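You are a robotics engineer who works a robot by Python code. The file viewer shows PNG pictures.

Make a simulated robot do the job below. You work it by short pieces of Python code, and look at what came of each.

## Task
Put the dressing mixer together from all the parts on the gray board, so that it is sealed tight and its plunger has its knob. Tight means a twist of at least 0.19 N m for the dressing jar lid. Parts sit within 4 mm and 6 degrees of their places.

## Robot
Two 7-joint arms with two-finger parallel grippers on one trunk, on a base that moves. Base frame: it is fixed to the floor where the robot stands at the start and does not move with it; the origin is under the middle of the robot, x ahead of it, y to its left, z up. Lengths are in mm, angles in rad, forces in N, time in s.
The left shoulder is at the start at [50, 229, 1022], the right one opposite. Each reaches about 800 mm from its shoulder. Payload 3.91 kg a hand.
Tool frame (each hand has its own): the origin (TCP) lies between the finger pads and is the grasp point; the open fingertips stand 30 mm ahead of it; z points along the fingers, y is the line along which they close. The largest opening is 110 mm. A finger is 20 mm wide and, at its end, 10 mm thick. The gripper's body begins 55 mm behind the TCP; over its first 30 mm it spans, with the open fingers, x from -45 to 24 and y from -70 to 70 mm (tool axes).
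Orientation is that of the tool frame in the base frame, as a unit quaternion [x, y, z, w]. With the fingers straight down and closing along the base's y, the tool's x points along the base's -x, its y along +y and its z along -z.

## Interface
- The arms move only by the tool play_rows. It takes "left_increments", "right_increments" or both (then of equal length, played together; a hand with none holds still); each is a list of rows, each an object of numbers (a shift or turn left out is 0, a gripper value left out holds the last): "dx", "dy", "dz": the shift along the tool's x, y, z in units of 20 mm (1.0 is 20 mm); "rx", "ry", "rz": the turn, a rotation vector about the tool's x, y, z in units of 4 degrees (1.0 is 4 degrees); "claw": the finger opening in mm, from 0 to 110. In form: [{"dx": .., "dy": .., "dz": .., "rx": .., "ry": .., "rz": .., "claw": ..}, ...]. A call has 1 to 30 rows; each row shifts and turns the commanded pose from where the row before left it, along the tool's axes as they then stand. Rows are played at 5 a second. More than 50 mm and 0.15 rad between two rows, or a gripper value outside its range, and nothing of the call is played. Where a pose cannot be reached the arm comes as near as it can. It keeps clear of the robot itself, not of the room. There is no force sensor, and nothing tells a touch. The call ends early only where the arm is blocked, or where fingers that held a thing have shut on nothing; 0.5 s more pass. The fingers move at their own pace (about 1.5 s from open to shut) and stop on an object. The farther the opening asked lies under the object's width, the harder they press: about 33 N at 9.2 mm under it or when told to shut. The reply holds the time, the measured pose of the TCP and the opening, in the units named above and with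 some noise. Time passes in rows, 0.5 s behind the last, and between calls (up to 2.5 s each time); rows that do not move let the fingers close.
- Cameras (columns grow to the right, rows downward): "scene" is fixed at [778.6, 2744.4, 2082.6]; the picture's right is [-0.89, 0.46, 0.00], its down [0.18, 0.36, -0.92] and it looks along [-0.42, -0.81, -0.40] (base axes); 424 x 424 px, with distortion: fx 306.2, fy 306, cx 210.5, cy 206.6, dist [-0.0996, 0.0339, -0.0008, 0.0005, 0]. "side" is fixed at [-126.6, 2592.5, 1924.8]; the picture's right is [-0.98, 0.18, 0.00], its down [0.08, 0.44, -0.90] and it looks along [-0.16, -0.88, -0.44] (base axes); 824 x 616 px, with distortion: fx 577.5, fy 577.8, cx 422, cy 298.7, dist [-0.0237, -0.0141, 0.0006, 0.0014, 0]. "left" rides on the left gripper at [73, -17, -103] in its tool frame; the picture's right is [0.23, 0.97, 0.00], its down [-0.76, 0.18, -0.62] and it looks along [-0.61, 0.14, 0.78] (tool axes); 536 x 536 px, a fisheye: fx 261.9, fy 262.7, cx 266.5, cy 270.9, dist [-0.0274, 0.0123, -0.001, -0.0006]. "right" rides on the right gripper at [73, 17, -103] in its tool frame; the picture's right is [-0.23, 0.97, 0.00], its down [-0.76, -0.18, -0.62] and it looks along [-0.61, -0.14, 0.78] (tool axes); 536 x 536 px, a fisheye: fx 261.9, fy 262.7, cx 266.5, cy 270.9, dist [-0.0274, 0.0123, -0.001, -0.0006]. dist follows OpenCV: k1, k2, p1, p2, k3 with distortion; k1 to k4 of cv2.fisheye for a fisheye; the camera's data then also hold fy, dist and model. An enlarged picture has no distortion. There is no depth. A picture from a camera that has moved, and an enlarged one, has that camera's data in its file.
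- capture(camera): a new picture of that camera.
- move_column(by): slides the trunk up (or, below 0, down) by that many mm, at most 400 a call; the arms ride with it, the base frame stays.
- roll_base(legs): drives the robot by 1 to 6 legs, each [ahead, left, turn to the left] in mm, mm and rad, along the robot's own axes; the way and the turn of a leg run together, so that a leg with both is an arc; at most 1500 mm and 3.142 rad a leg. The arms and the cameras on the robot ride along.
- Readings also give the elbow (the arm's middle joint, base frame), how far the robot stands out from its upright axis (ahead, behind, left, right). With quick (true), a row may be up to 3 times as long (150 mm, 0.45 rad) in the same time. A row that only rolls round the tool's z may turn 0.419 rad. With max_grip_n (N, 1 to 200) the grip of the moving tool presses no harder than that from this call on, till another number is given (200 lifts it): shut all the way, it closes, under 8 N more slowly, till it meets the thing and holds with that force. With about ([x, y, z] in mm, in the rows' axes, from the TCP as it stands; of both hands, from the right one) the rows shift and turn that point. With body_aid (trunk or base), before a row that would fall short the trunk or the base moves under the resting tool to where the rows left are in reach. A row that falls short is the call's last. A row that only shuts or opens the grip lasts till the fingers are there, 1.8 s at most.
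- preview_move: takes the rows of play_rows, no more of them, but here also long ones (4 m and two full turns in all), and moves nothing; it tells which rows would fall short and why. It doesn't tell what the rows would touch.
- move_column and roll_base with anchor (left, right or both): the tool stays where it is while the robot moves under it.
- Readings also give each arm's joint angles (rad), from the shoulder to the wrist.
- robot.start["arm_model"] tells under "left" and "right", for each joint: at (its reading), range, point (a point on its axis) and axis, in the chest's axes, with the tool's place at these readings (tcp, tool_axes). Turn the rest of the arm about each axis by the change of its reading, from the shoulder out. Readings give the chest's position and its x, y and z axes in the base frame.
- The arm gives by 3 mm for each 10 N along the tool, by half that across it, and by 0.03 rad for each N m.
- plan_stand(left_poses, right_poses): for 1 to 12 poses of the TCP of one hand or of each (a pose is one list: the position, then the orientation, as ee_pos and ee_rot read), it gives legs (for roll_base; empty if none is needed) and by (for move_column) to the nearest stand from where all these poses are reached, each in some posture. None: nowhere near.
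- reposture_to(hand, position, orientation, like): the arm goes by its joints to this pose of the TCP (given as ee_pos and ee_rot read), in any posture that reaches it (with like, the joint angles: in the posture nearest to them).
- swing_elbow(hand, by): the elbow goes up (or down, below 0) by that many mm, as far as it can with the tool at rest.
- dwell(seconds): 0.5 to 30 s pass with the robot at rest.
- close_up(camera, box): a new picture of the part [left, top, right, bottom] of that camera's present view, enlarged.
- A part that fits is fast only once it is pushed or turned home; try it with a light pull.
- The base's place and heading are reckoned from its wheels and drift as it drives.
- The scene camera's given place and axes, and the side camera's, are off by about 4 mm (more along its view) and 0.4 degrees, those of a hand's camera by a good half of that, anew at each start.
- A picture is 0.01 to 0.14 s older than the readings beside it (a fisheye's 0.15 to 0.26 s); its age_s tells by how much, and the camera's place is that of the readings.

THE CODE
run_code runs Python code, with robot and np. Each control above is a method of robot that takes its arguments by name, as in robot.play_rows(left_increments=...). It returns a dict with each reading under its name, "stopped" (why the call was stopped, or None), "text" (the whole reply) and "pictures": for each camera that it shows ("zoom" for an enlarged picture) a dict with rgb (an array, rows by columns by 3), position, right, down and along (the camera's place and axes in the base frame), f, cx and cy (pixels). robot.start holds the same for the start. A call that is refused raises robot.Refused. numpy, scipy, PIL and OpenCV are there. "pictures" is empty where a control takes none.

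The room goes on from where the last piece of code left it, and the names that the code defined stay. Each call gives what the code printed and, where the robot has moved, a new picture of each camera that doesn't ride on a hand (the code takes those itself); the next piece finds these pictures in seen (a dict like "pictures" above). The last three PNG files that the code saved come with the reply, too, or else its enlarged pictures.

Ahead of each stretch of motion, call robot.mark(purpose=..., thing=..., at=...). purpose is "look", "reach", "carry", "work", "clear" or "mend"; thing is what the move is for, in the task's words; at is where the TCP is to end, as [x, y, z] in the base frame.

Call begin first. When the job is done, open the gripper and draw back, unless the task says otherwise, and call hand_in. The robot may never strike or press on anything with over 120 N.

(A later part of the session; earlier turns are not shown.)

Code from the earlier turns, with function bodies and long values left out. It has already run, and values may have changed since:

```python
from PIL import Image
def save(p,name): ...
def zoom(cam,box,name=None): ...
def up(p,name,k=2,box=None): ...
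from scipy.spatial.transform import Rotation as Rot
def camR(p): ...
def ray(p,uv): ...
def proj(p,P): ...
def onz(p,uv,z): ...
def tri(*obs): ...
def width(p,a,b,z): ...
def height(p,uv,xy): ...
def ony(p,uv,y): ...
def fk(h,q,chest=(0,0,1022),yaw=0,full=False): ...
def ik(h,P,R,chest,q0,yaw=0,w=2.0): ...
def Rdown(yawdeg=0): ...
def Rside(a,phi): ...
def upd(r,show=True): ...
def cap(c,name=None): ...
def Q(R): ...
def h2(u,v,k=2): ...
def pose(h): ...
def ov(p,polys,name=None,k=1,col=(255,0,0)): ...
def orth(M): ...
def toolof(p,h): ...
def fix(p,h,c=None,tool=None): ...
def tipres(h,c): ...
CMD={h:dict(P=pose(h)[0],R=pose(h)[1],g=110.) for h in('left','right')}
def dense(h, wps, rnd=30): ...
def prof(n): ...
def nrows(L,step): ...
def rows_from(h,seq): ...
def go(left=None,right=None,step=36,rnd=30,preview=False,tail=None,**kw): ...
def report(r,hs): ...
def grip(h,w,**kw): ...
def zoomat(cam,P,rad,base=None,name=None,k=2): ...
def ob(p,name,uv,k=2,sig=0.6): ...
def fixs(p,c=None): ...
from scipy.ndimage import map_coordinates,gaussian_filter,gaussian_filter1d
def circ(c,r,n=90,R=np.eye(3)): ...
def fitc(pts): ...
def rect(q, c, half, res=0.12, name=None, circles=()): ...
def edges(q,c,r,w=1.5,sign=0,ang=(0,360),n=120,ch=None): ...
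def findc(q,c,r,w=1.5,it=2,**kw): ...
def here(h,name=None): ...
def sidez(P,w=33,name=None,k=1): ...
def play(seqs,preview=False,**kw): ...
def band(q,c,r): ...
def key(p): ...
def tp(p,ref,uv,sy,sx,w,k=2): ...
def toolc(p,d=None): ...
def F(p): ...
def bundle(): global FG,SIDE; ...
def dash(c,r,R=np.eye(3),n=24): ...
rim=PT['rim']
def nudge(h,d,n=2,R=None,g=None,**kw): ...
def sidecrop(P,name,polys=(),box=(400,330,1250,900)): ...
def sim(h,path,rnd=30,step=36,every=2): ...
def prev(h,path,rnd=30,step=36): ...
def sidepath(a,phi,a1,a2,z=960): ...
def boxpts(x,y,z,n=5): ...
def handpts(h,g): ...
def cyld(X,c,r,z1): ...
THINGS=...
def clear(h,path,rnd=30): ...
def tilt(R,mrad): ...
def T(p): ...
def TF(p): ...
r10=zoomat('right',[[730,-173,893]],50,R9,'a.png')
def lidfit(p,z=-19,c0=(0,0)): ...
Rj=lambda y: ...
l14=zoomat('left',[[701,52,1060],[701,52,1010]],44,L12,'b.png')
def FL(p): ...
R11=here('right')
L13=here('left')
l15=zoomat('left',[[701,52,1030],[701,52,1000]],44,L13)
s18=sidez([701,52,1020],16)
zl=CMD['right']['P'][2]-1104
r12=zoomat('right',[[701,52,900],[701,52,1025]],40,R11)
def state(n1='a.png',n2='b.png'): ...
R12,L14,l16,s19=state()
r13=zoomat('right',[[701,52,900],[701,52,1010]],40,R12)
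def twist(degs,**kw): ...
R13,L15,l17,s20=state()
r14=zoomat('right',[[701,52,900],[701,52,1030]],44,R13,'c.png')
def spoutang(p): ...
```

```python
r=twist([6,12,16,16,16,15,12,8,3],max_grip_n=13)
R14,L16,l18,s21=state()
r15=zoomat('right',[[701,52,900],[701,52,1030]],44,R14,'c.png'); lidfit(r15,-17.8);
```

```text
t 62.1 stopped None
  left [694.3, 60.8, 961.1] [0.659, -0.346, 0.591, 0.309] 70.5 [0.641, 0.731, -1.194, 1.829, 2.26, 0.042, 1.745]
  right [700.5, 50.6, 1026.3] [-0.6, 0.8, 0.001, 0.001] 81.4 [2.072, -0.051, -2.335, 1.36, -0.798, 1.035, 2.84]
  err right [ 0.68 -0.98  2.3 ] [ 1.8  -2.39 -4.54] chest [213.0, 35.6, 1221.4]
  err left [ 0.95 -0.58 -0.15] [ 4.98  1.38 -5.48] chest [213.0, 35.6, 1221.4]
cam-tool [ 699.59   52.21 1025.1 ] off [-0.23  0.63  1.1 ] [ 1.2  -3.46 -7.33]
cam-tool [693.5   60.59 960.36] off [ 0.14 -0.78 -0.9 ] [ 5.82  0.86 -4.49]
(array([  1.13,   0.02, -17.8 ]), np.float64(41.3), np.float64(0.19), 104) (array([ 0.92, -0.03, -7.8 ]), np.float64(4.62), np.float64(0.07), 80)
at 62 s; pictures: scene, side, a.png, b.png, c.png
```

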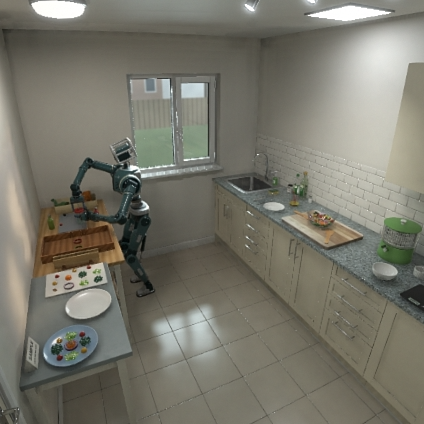

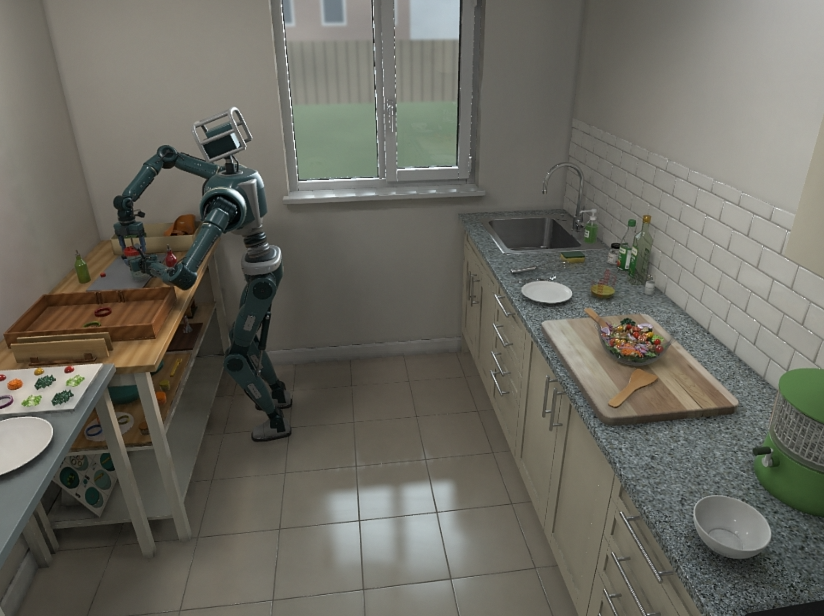

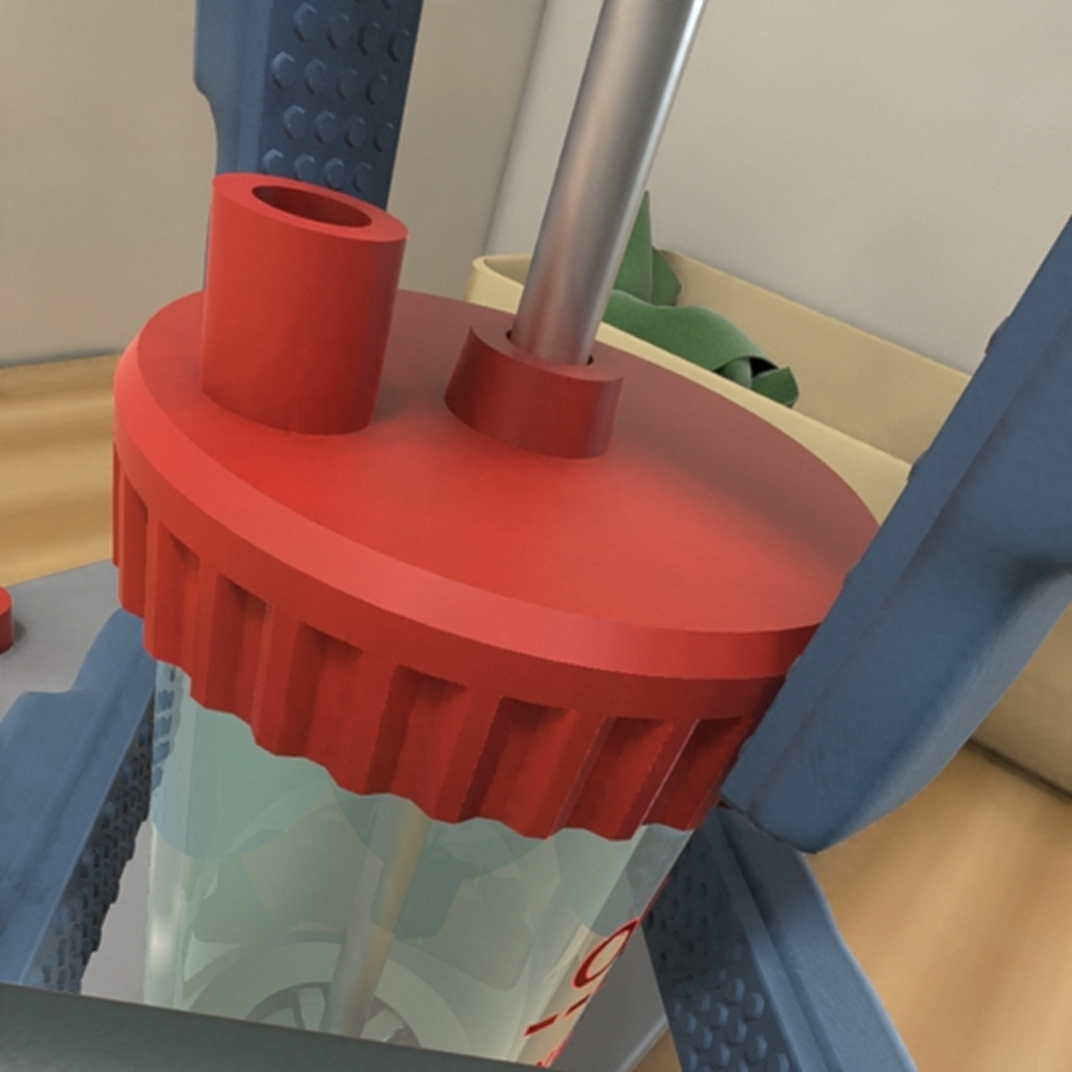

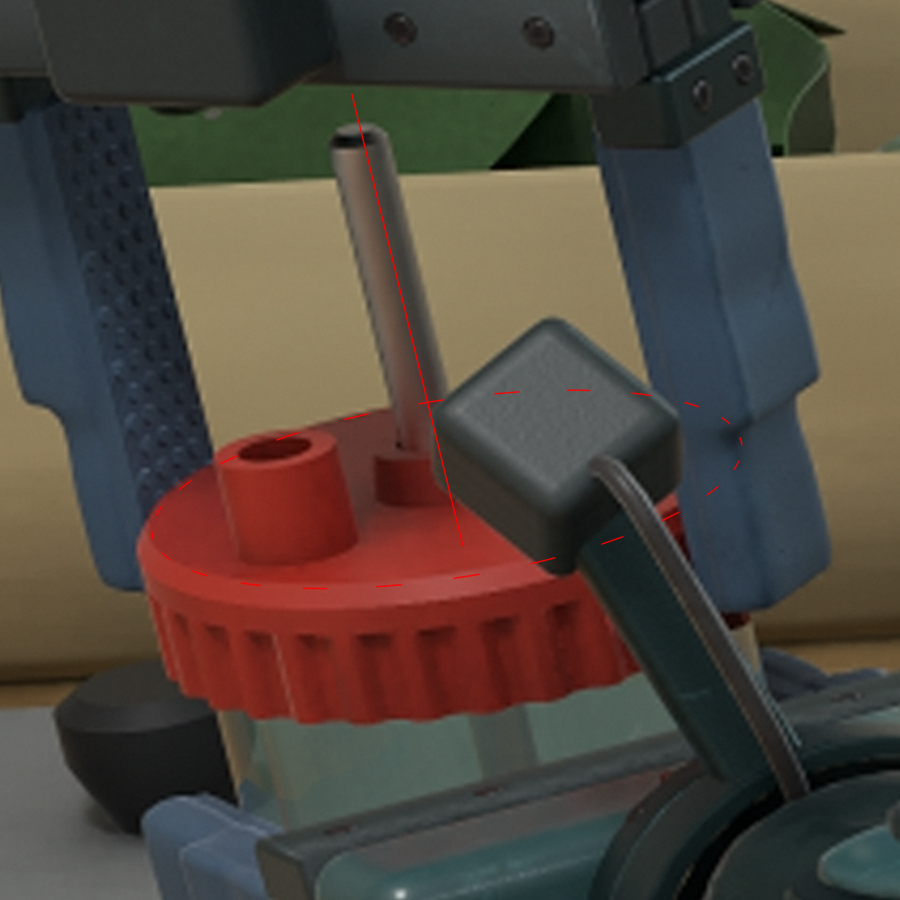

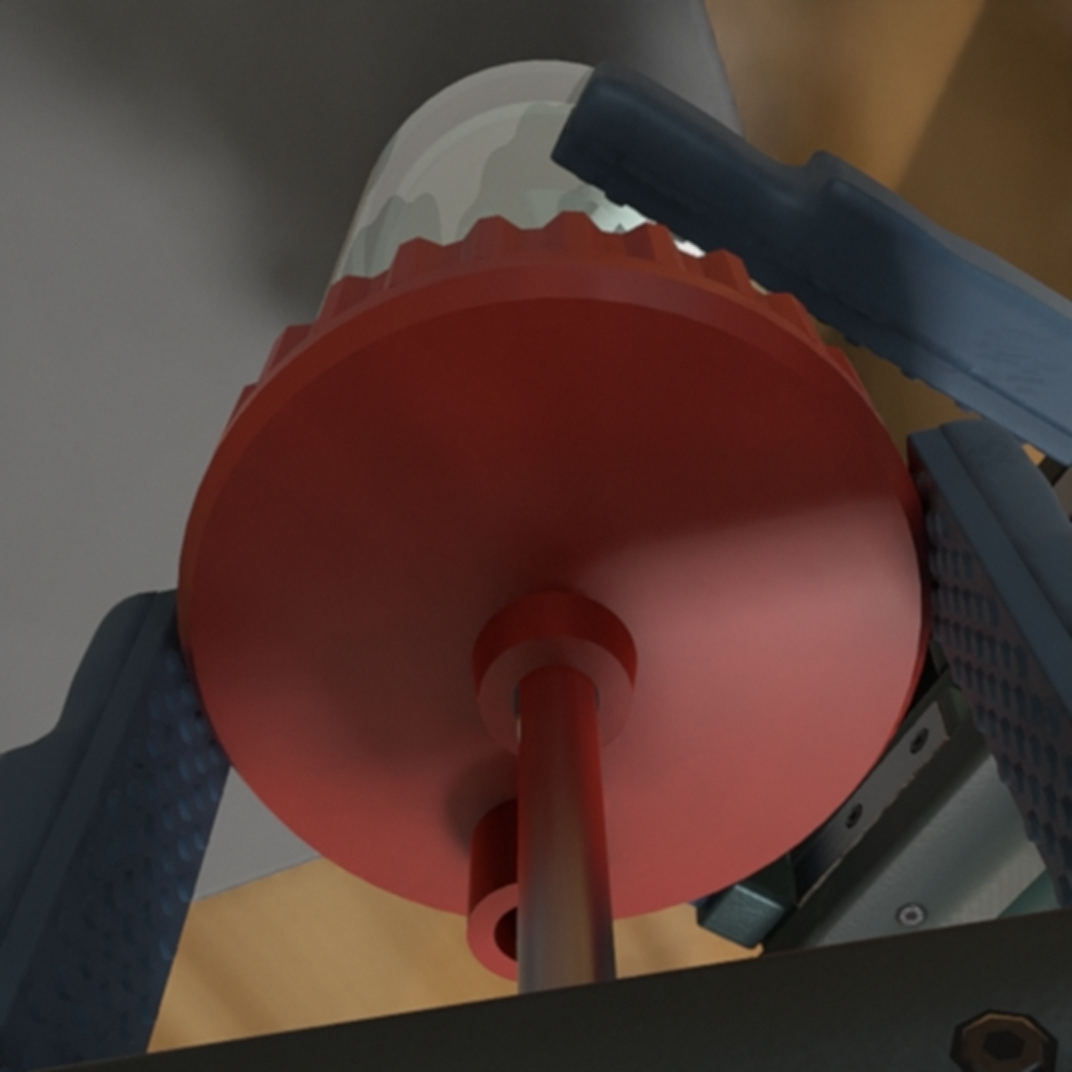

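```python
def oncyl(q,uv,c,rad,far=False):
    o,d=ray(q,uv); oc=o[:2]-np.array(c[:2]); a=d[:2]@d[:2]; b=oc@d[:2]; disc=b*b-a*(oc@oc-rad*rad)
    t=(-b+(1 if far else -1)*np.sqrt(max(disc,0)))/a; return o+d*t
cc=rim+np.array([1.8,-1,0])
print(oncyl(FL(l14),h2(430,341),cc,38.5,True),oncyl(FL(l14),h2(463,218),cc,38.5,True),oncyl(FL(l14),h2(480,8),cc,40.5))
for q,a,b in ((FL(l16),(430,549),(372,775)),(FL(l18),(430,603),(365,790))):
    print(oncyl(q,h2(*a),cc,39.4),oncyl(q,h2(*b),cc,41.2))
print(oncyl(FL(l14),h2(245,772),cc,36))
```

```text
[ 705.93   12.54 1069.77] [ 708.26   12.82 1084.13] [ 684.03   86.91 1069.87]
[ 688.76   87.8  1014.06] [687.84  89.38 994.52]
[ 687.61   87.35 1008.86] [687.87  89.39 990.55]
[ 685.15   82.41 1000.74]
at 62 s; pictures: none, as the robot has not moved
```

```python
robot.mark(purpose='work',thing='dressing jar lid',at=[699.6,51.7,1021])
ab=np.array([-0.6,0,0])
back=[-8,-16]+[-23]*12+[-16,-10,-5]
rows=[{'claw':96}]+[{'rz':d/4} for d in back]+[{'claw':0}]
r=upd(robot.play_rows(right_increments=rows,about=list(ab),max_grip_n=13))
R0_=CMD['right']['R']; R1_=R0_@Rot.from_euler('z',sum(back),degrees=True).as_matrix()
CMD['right']['P']=CMD['right']['P']+R0_@ab-R1_@ab; CMD['right']['R']=R1_
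report(r,['right','left'])
R15,L17,l19,s22=state()
r16=zoomat('right',[[701,52,900],[701,52,1030]],44,R15,'c.png'); lidfit(r16,-17);
```

```text
t 67.6 stopped None
  left [694.4, 60.9, 961.1] [0.66, -0.346, 0.592, 0.308] 70.5 [0.644, 0.733, -1.197, 1.831, 2.262, 0.047, 1.745]
  right [698.5, 50.4, 1025.4] [-0.383, 0.924, 0.001, -0.001] 80.4 [1.709, 0.145, -1.784, 1.361, -1.395, 1.412, -2.742]
  err right [-1.06 -1.34  1.4 ] [0.08 0.61 0.49] chest [213.1, 35.6, 1221.2]
  err left [ 1.05 -0.48 -0.15] [ 6.22  0.56 -2.99] chest [213.1, 35.6, 1221.2]
cam-tool [ 700.02   51.03 1024.81] off [ 0.46 -0.71  0.81] [0.01 0.05 1.93]
cam-tool [693.63  60.61 960.3 ] off [ 0.27 -0.77 -0.95] [ 6.38  1.01 -2.84]
(array([  1.46,  -0.06, -17.  ]), np.float64(41.33), np.float64(0.3), 103) (array([ 1.31,  0.14, -7.  ]), np.float64(4.88), np.float64(0.21), 64)
at 68 s; pictures: scene, side, a.png, b.png, c.png
```

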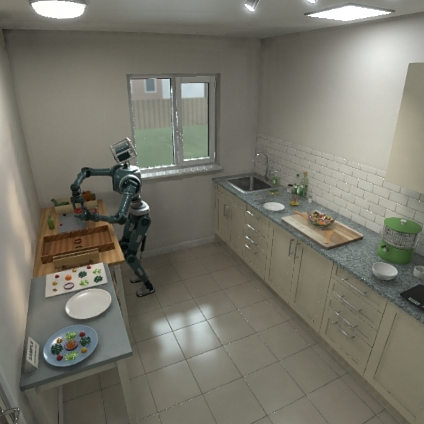

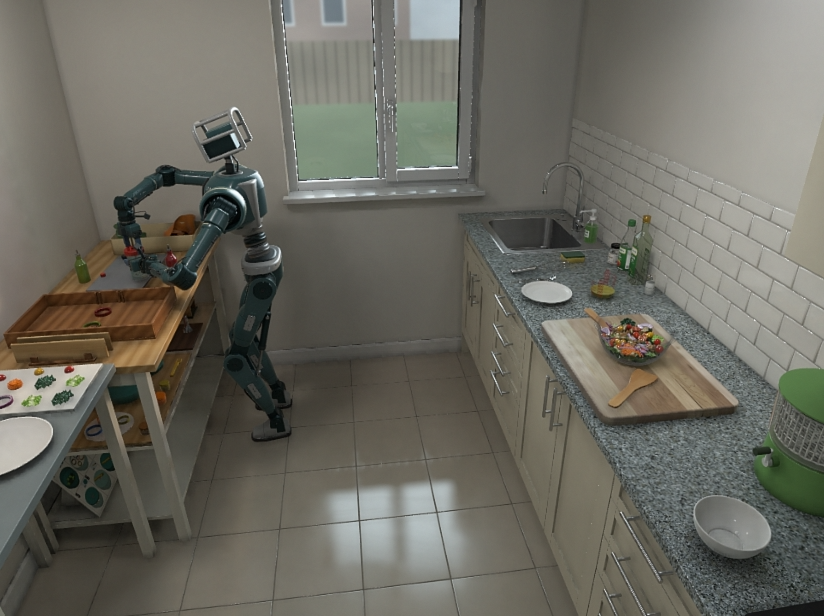

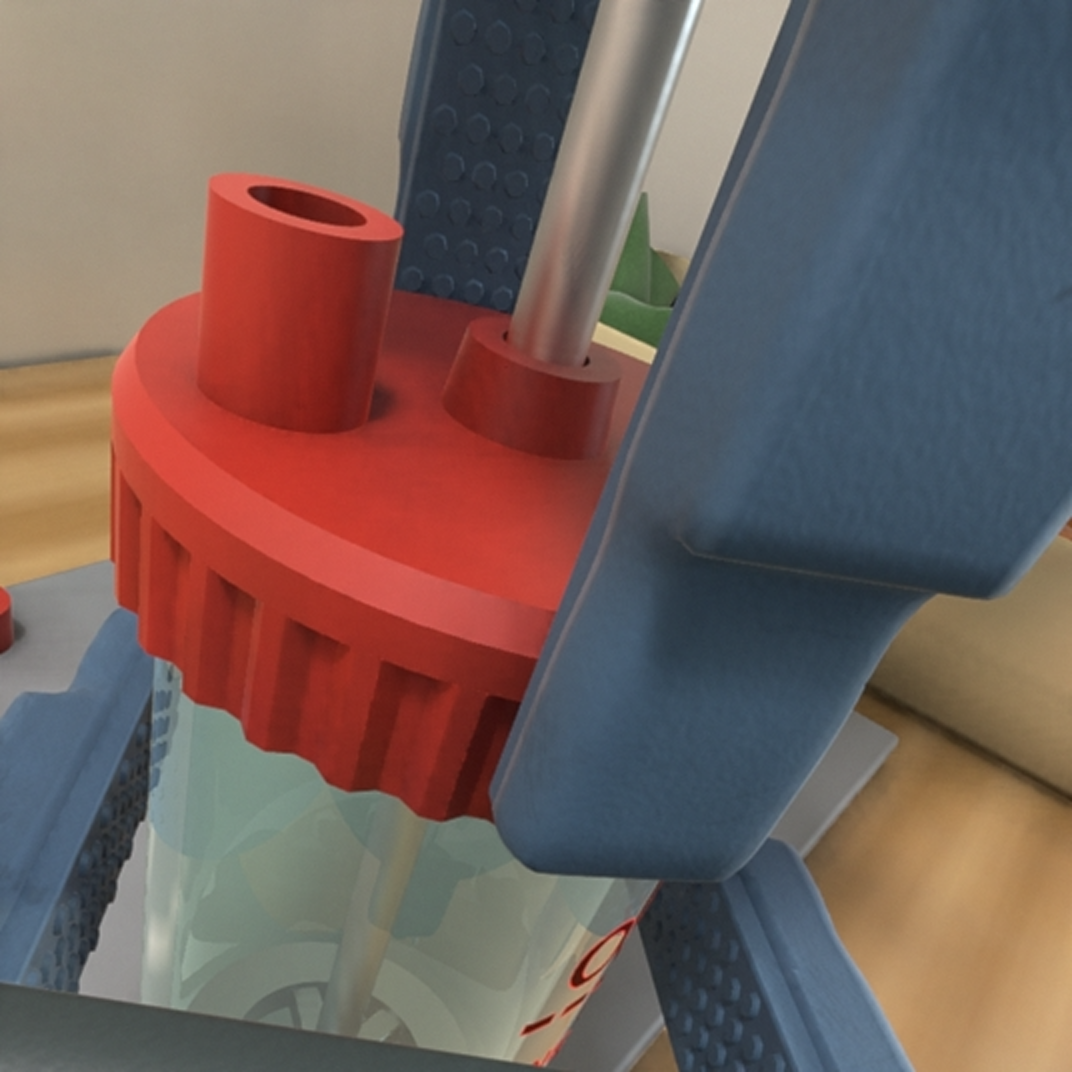

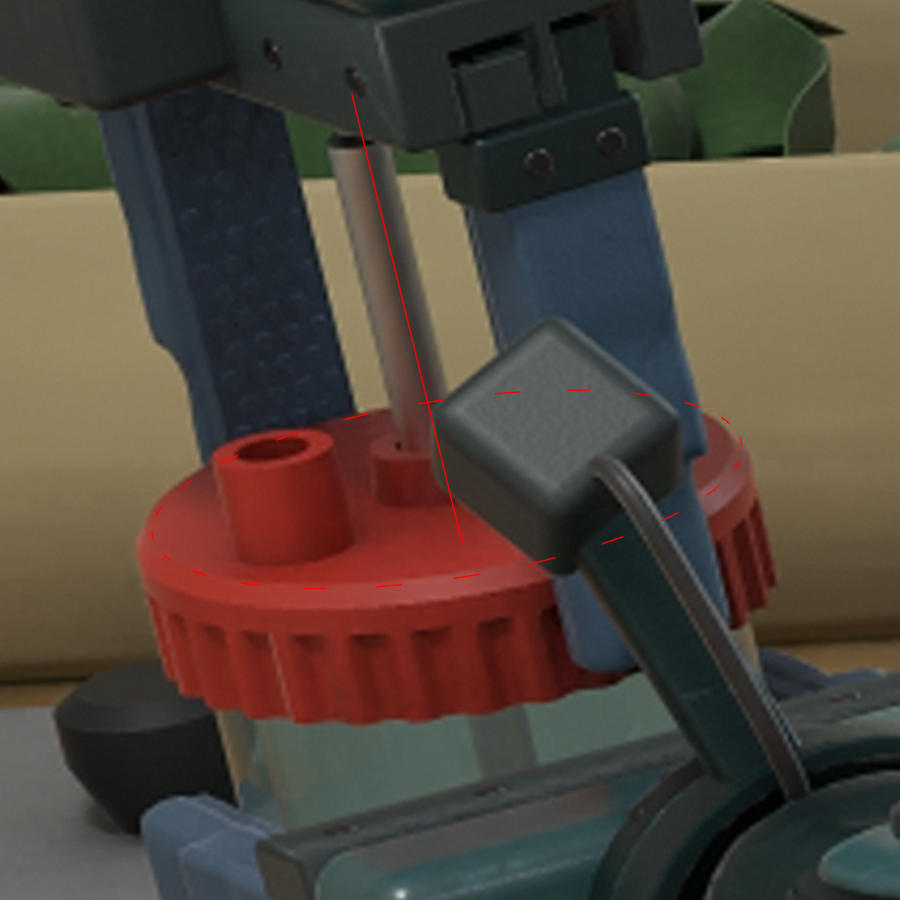

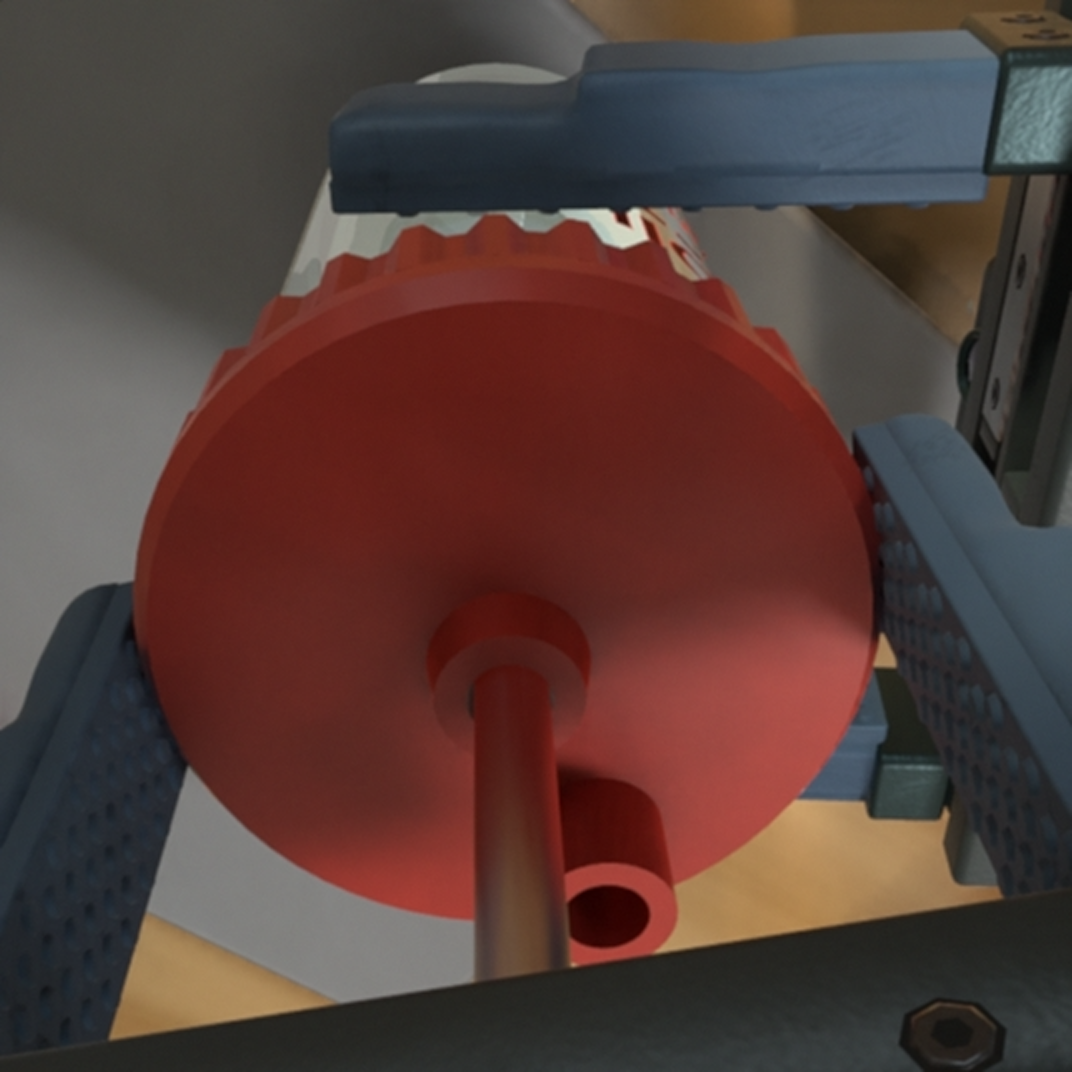

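```python
def spout_in_hand(z=0.8,c=(1.3,0)):
    p=zoom('right',[185,150,360,325]); p['hand']='right'; q=TF(p)
    im=gaussian_filter(q['rgb'][...,0].astype(float),0.7); best=[]
    t=np.linspace(0,2*np.pi,48,endpoint=False); U=np.c_[np.cos(t),np.sin(t),0*t]
    for a in np.arange(-180,180,0.5):
        C=np.array([c[0]+26.2*np.cos(np.radians(a)),c[1]+26.2*np.sin(np.radians(a)),z])
        v=[map_coordinates(im,proj(q,C+U*rr).T[::-1],order=1) for rr in(4.4,5.5)]
        best.append((np.clip(v[1]-v[0],-15,15).mean(),a))
    return max(best),p
a0,p=spout_in_hand(); print(a0)
TURN=336
def stroke(degs,dz):
    ab=np.array([-0.6,0,0])
    rows=[{'rz':d/4} for d in degs]; rows[0]['dz']=dz/20
    r=upd(robot.play_rows(right_increments=rows,about=list(ab)),show=False)
    R0_=CMD['right']['R']; R1_=R0_@Rot.from_euler('z',sum(degs),degrees=True).as_matrix()
    CMD['right']['P']=CMD['right']['P']+R0_@ab-R1_@ab+R0_[:,2]*dz; CMD['right']['R']=R1_
    report(r,['right','left'])
    e={h:1000*Rot.from_matrix(pose(h)[1]@CMD[h]['R'].T).as_rotvec()[2] for h in CMD}
    return r,e
for i in range(5):
    r,e=stroke([8,16,16,13,7],0.8); TURN+=60
    a,p=spout_in_hand(); print(TURN,'spout',a,'q7',r['right_joint angles'][6],r['right_grip_width'])
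    if r['stopped'] or e['right']>7 or abs(a[1]-a0[1])>2.5: break
R16,L18,l20,s23=state(); up(p,'c.png',2)
```

```text
(np.float64(15.0), np.float64(13.0))
  err right [-0.4  -0.62  2.  ] [ 1.24 -0.28 -3.04] chest [213.1, 37.7, 1222.0]
  err left [ 1.25 -0.58 -0.05] [ 7.47  3.26 -6.73] chest [213.1, 37.7, 1222.0]
396 spout (np.float64(15.0), np.float64(12.5)) q7 -1.698 80.4
  err right [0.77 0.46 1.5 ] [ 3.39 -2.85 -0.81] chest [213.1, 37.7, 1222.2]
  err left [ 1.15 -0.78 -0.05] [ 7.35  0.14 -8.12] chest [213.1, 37.7, 1222.2]
456 spout (np.float64(15.0), np.float64(12.5)) q7 -0.663 80.4
  err right [ 0.39 -0.59  1.3 ] [ 1.3  -7.54 -1.36] chest [213.8, 37.8, 1220.9]
  err left [ 0.85 -0.88 -0.05] [ 8.11 -1.93 -3.81] chest [213.8, 37.8, 1220.9]
516 spout (np.float64(15.0), np.float64(12.5)) q7 0.365 80.4
  err right [ 1.04 -1.21  0.7 ] [ 1.   -2.27 17.3 ] chest [213.1, 36.4, 1221.9]
  err left [-0.95 -1.28  1.45] [  3.27   2.6  -19.3 ] chest [213.1, 36.4, 1221.9]
576 spout (np.float64(15.0), np.float64(43.5)) q7 1.354 81.8
cam-tool [ 700.2    52.15 1021.13] off [-0.36  0.15  0.33] [ 1.42 -2.79 16.47]
cam-tool [691.63  61.36 960.04] off [-1.73 -0.02 -1.22] [  3.49   1.4  -18.47]
at 73 s; pictures: scene, side, a.png, b.png, c.png
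```

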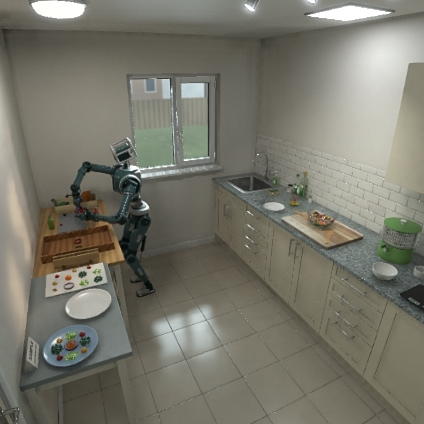

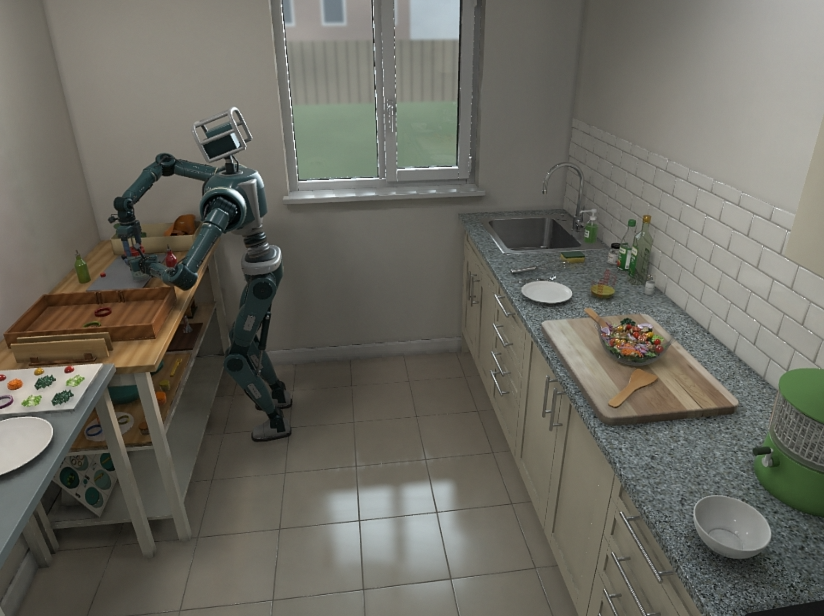

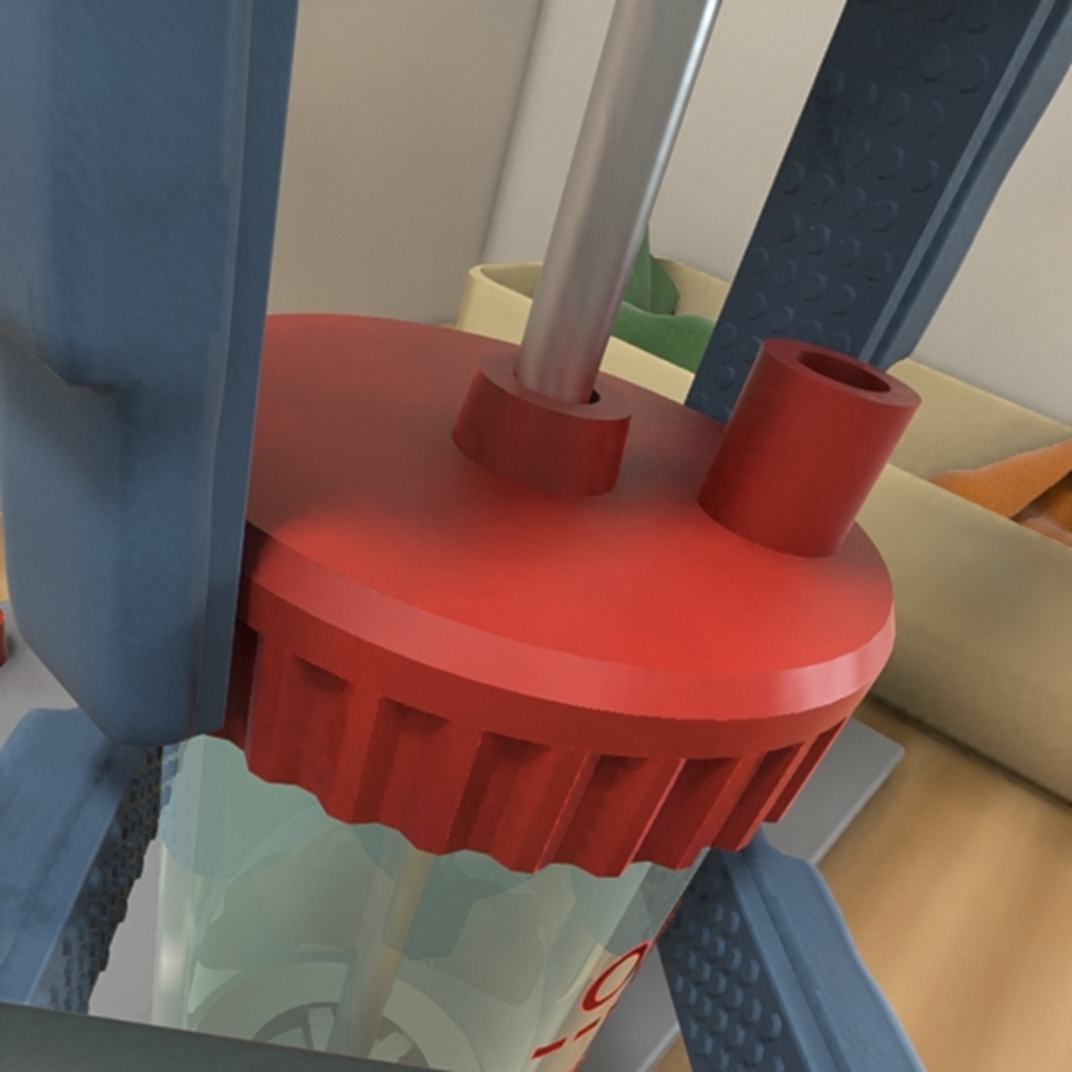

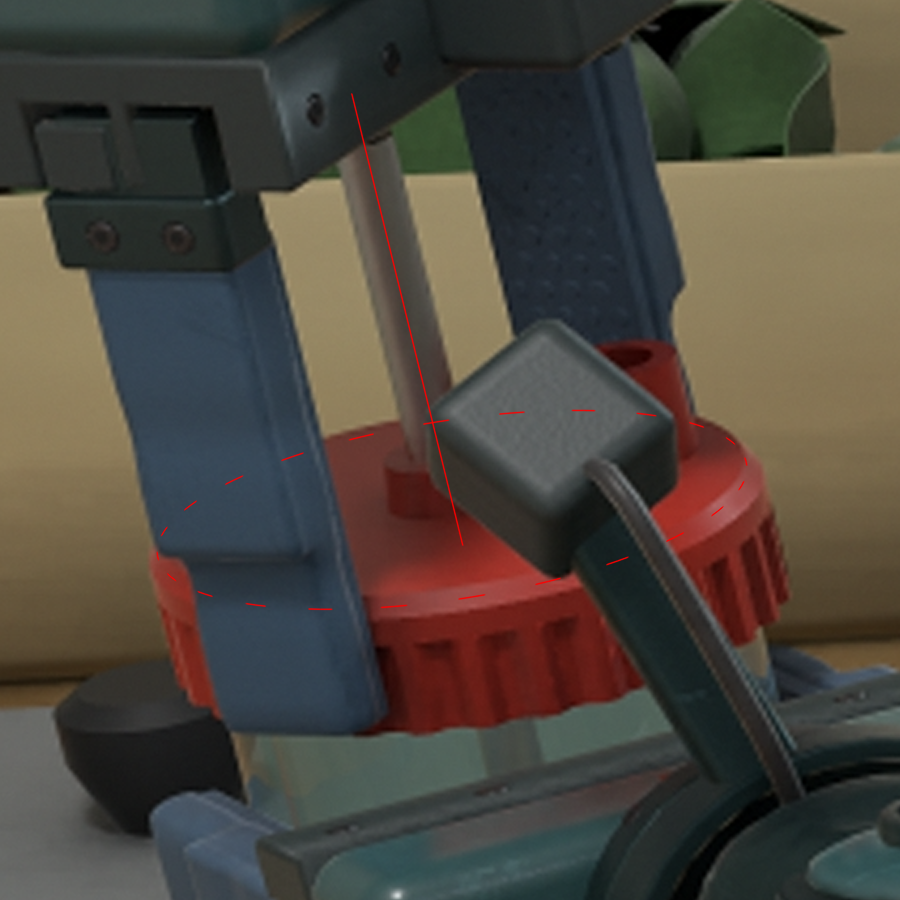

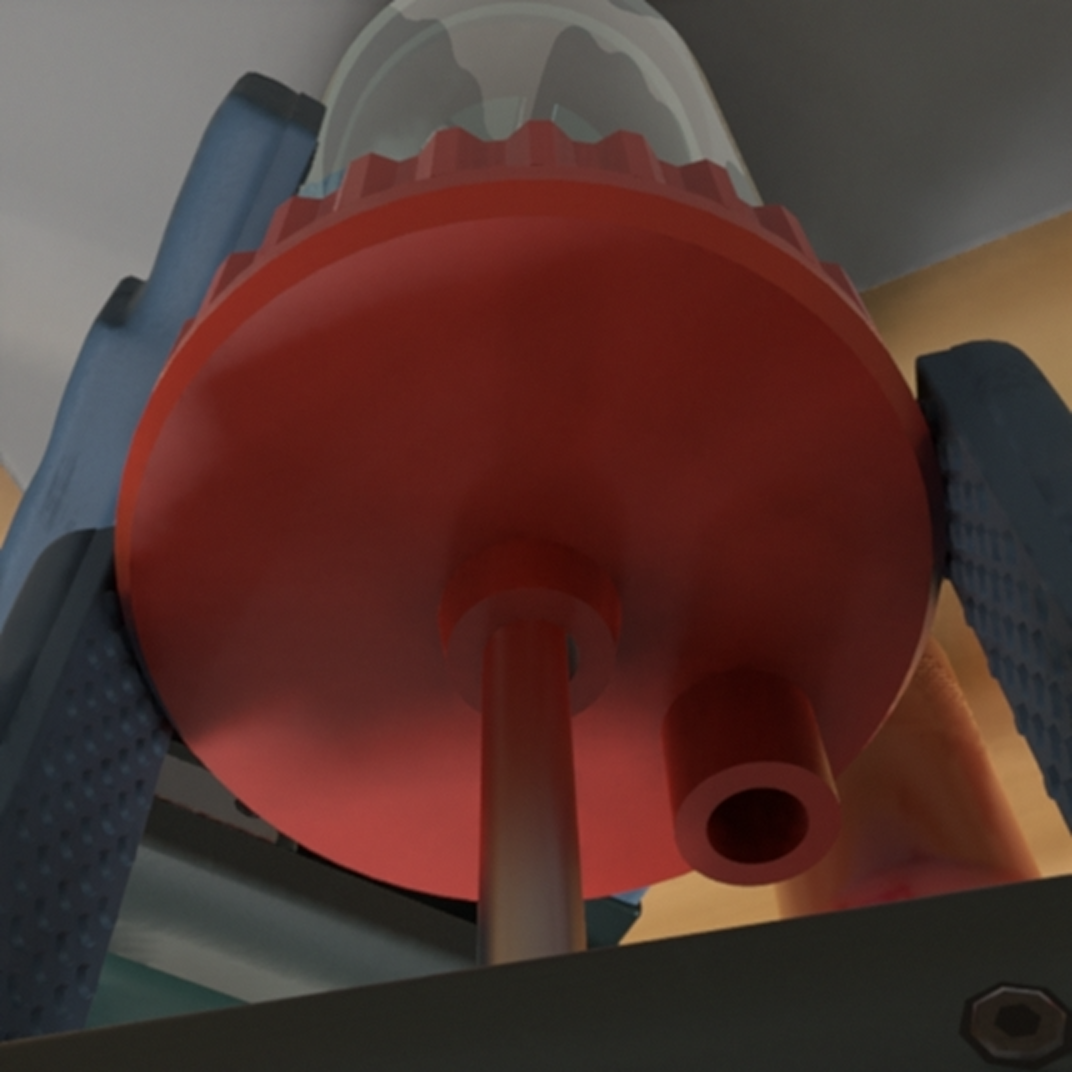

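```python
def Rlean(az,lean): return Rside(az,90-lean)
CAP=np.array([873.8,6.6,883.8]); ZB=872.6
def cappose(az,lean,lift=0,c=CAP):
    R=Rlean(az,lean); tip=np.array([c[0],c[1],ZB+1.0+8*np.sin(np.radians(lean))+lift])
    return tip-R@np.array([-2,0,30]),R
CMD['right']['g']=82.
P0=CMD['right']['P']
for lean in (12,16,20,24):
    Pc,Rc=cappose(17,lean)
    path=[(P0+[0,0,85],None,96),((800,5,1100),Rlean(10,lean*.6),70),(Pc+[0,0,100],Rc,56),(Pc,Rc,56)]
    print(lean,Pc,prev('right',path,rnd=35),np.linalg.norm(Pc-190*Rc[:,2]-[263,-192,1222]))
Pc,Rc=cappose(17,20); path=[(P0+[0,0,85],None,96),((800,5,1100),Rlean(10,12),70),(Pc+[0,0,100],Rc,56),(Pc,Rc,56)]
THINGS['lid']=((700.7,51.9),41,1008);THINGS['spout']=((677.7,39.4),11,1026)
CMD['right']['g']=96.; clear('right',path,rnd=35); sim('right',path,rnd=35); CMD['right']['g']=0.
```

```text
12 [869.71   5.35 905.02] (15, 'every row is in reach') 612.6956035571808
16 [867.73   4.74 905.19] (15, 'every row is in reach') 598.7927126706094
20 [865.79   4.15 905.21] (15, 'every row is in reach') 585.4800089110669
24 [863.88   3.57 905.07] (15, 'every row is in reach') 572.8631080089767
{'jar': 12, 'rod': 9, 'red': 97, 'redtop': 104, 'green': 43, 'greentop': 20, 'lid': 7, 'spout': 20} zmin 874 other hand 14
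0 [ 701.   52. 1031.] [ 1.93  0.06 -2.09  1.35 -1.08  1.2   1.37] 0.0 elb [ 558. -193. 1320.] cam [ 767.   16. 1133.]
2 [ 703.   51. 1086.] [ 2.01  0.08 -2.03  1.33 -1.03  1.3   1.33] 0.0 elb [ 548. -198. 1346.] cam [ 769.   16. 1189.]
4 [ 737.   35. 1104.] [ 2.01  0.1  -2.03  1.26 -1.08  1.31  1.11] 0.0 elb [ 548. -205. 1346.] cam [ 800.   10. 1211.]
6 [ 785.   13. 1100.] [ 1.97  0.12 -2.03  1.17 -1.17  1.25  0.82] 0.0 elb [ 553. -213. 1333.] cam [ 840.    0. 1213.]
8 [ 827.    5. 1061.] [ 1.86  0.11 -2.06  1.05 -1.25  1.13  0.64] 0.0 elb [ 563. -209. 1301.] cam [ 874.   -3. 1179.]
10 [ 861.    4. 1002.] [ 1.72  0.06 -2.08  0.9  -1.3   0.99  0.52] 0.0 elb [ 572. -195. 1256.] cam [ 900.   -3. 1122.]
12 [866.   4. 933.] [ 1.58  0.02 -2.11  0.79 -1.34  0.89  0.48] 0.0 elb [ 574. -181. 1212.] cam [ 903.   -3. 1054.]
14 [866.   4. 905.] [ 1.51 -0.01 -2.12  0.72 -1.35  0.85  0.46] 0.0 elb [ 572. -173. 1193.] cam [ 903.   -3. 1027.]
at 73 s; pictures: scene, side
```

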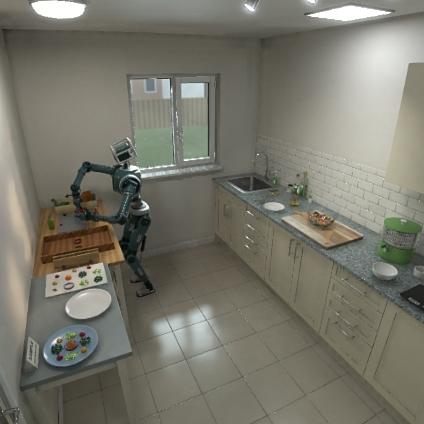

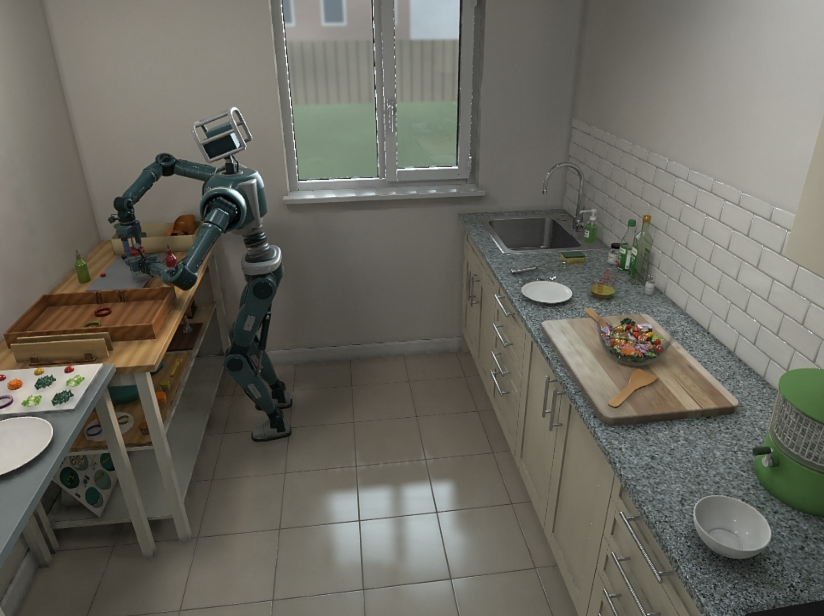

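```python
Pc,Rc=cappose(17,20)
P0=CMD['right']['P'];R0_=CMD['right']['R']
CMD['right']['g']=96.
at,L=dense('right',[(P0+[0,0,85],None,96),((800,5,1100),Rlean(10,12),70),(Pc+[-3,0,100],Rc,56),(Pc+[0,0,18],Rc,56)],35)
CMD['right']['g']=0.
seq=[(P0,R0_,96.)]+[at(min(s,1)*L) for s in prof(nrows(L,34))]
robot.mark(purpose='reach',thing='spout cap',at=list(Pc))
r=play({'right':seq},max_grip_n=30)
R17=here('right','a.png')
r17=zoomat('right',[CAP],42,R17,'b.png')
s24=sidez([865,7,900],16,'c.png')
def FE(p): return fix(p,p['hand'],None,pose(p['hand']))
print(findc(T(r17),CAP,11,w=4,it=3,ch=(-1,.5,.5)))
```

```text
t 77.0 stopped None
  left [693.9, 61.1, 961.8] [0.66, -0.343, 0.593, 0.308] 70.5 [0.635, 0.728, -1.19, 1.829, 2.258, 0.051, 1.744]
  right [866.8, 1.4, 924.7] [0.974, 0.147, 0.173, -0.027] 57.3 [1.548, 0.017, -2.096, 0.764, -1.356, 0.878, 0.468]
  err right [ 1.01 -2.75  1.49] [ 2.47 -2.13  3.19] chest [213.1, 36.4, 1222.2]
cam-tool [866.75   2.97 923.65] off [ 0.97 -1.18  0.44] [ 3.12 -1.04  3.26]
(array([872.37,   7.01, 883.8 ]), np.float64(11.04), np.float64(0.02), 120)
at 77 s; pictures: scene, side, a.png, b.png, c.png
```

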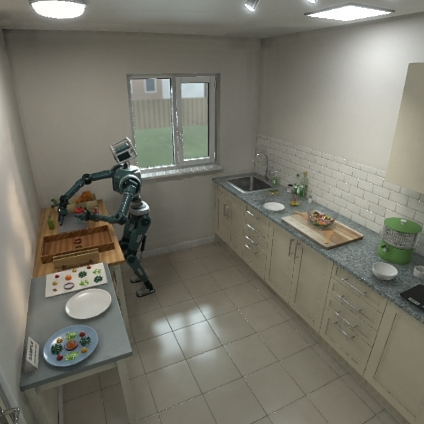

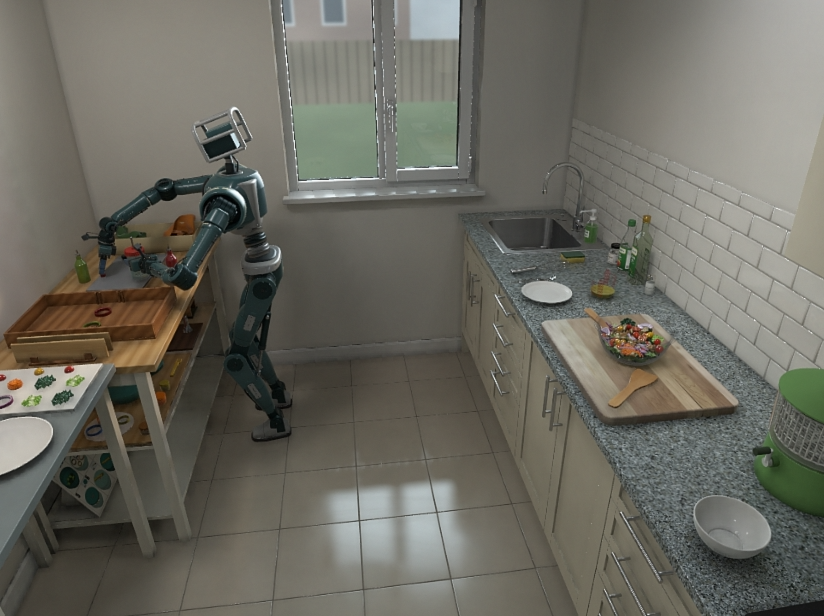

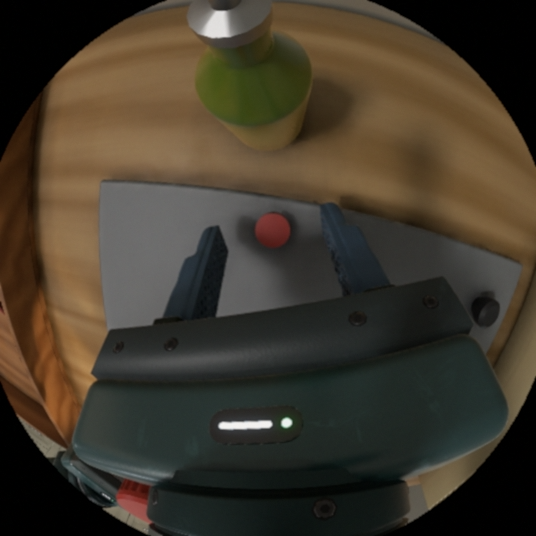

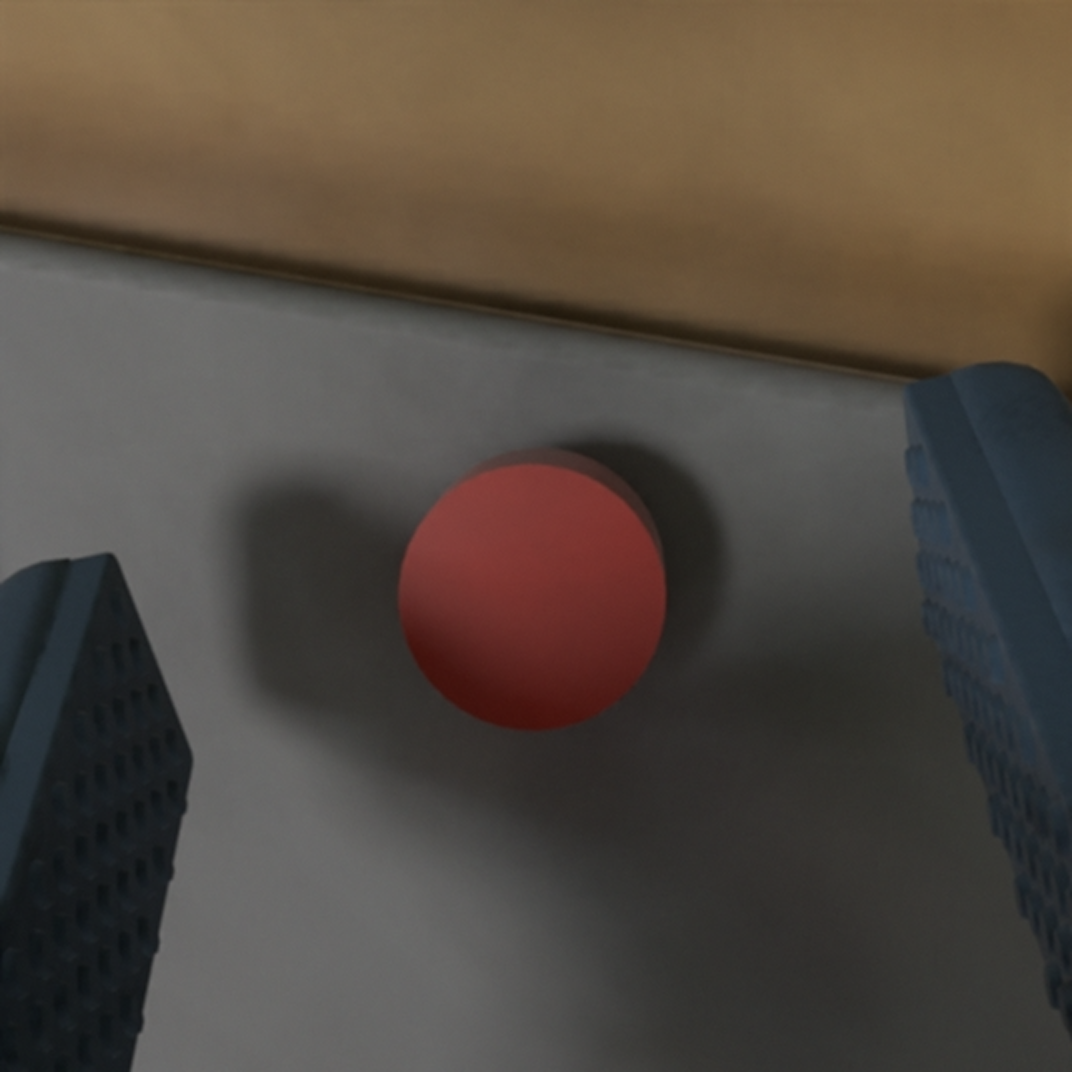

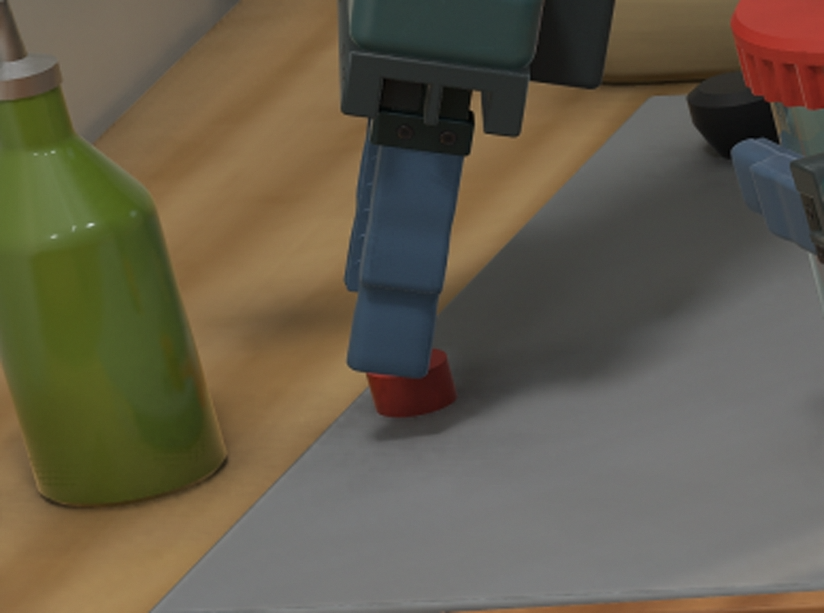

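```python
P=CMD['right']['P']+np.array([1.43,-0.4,0]);R=CMD['right']['R']
s24b=sidez([870,7,890],8)
ov(F(s24b),[np.array([[-10,y,10],[-10,y,30],[10,y,30],[10,y,10]])@R.T+P for y in(-38,29.6)]+dash(CAP,11,n=8)+dash(CAP-[0,0,11],11,n=8),'a.png',k=2)
Image.open('a.png').crop((550,300,1100,850)).resize((1100,1100),Image.BICUBIC).save('a.png')
```

```text
at 77 s; pictures: a.png
```

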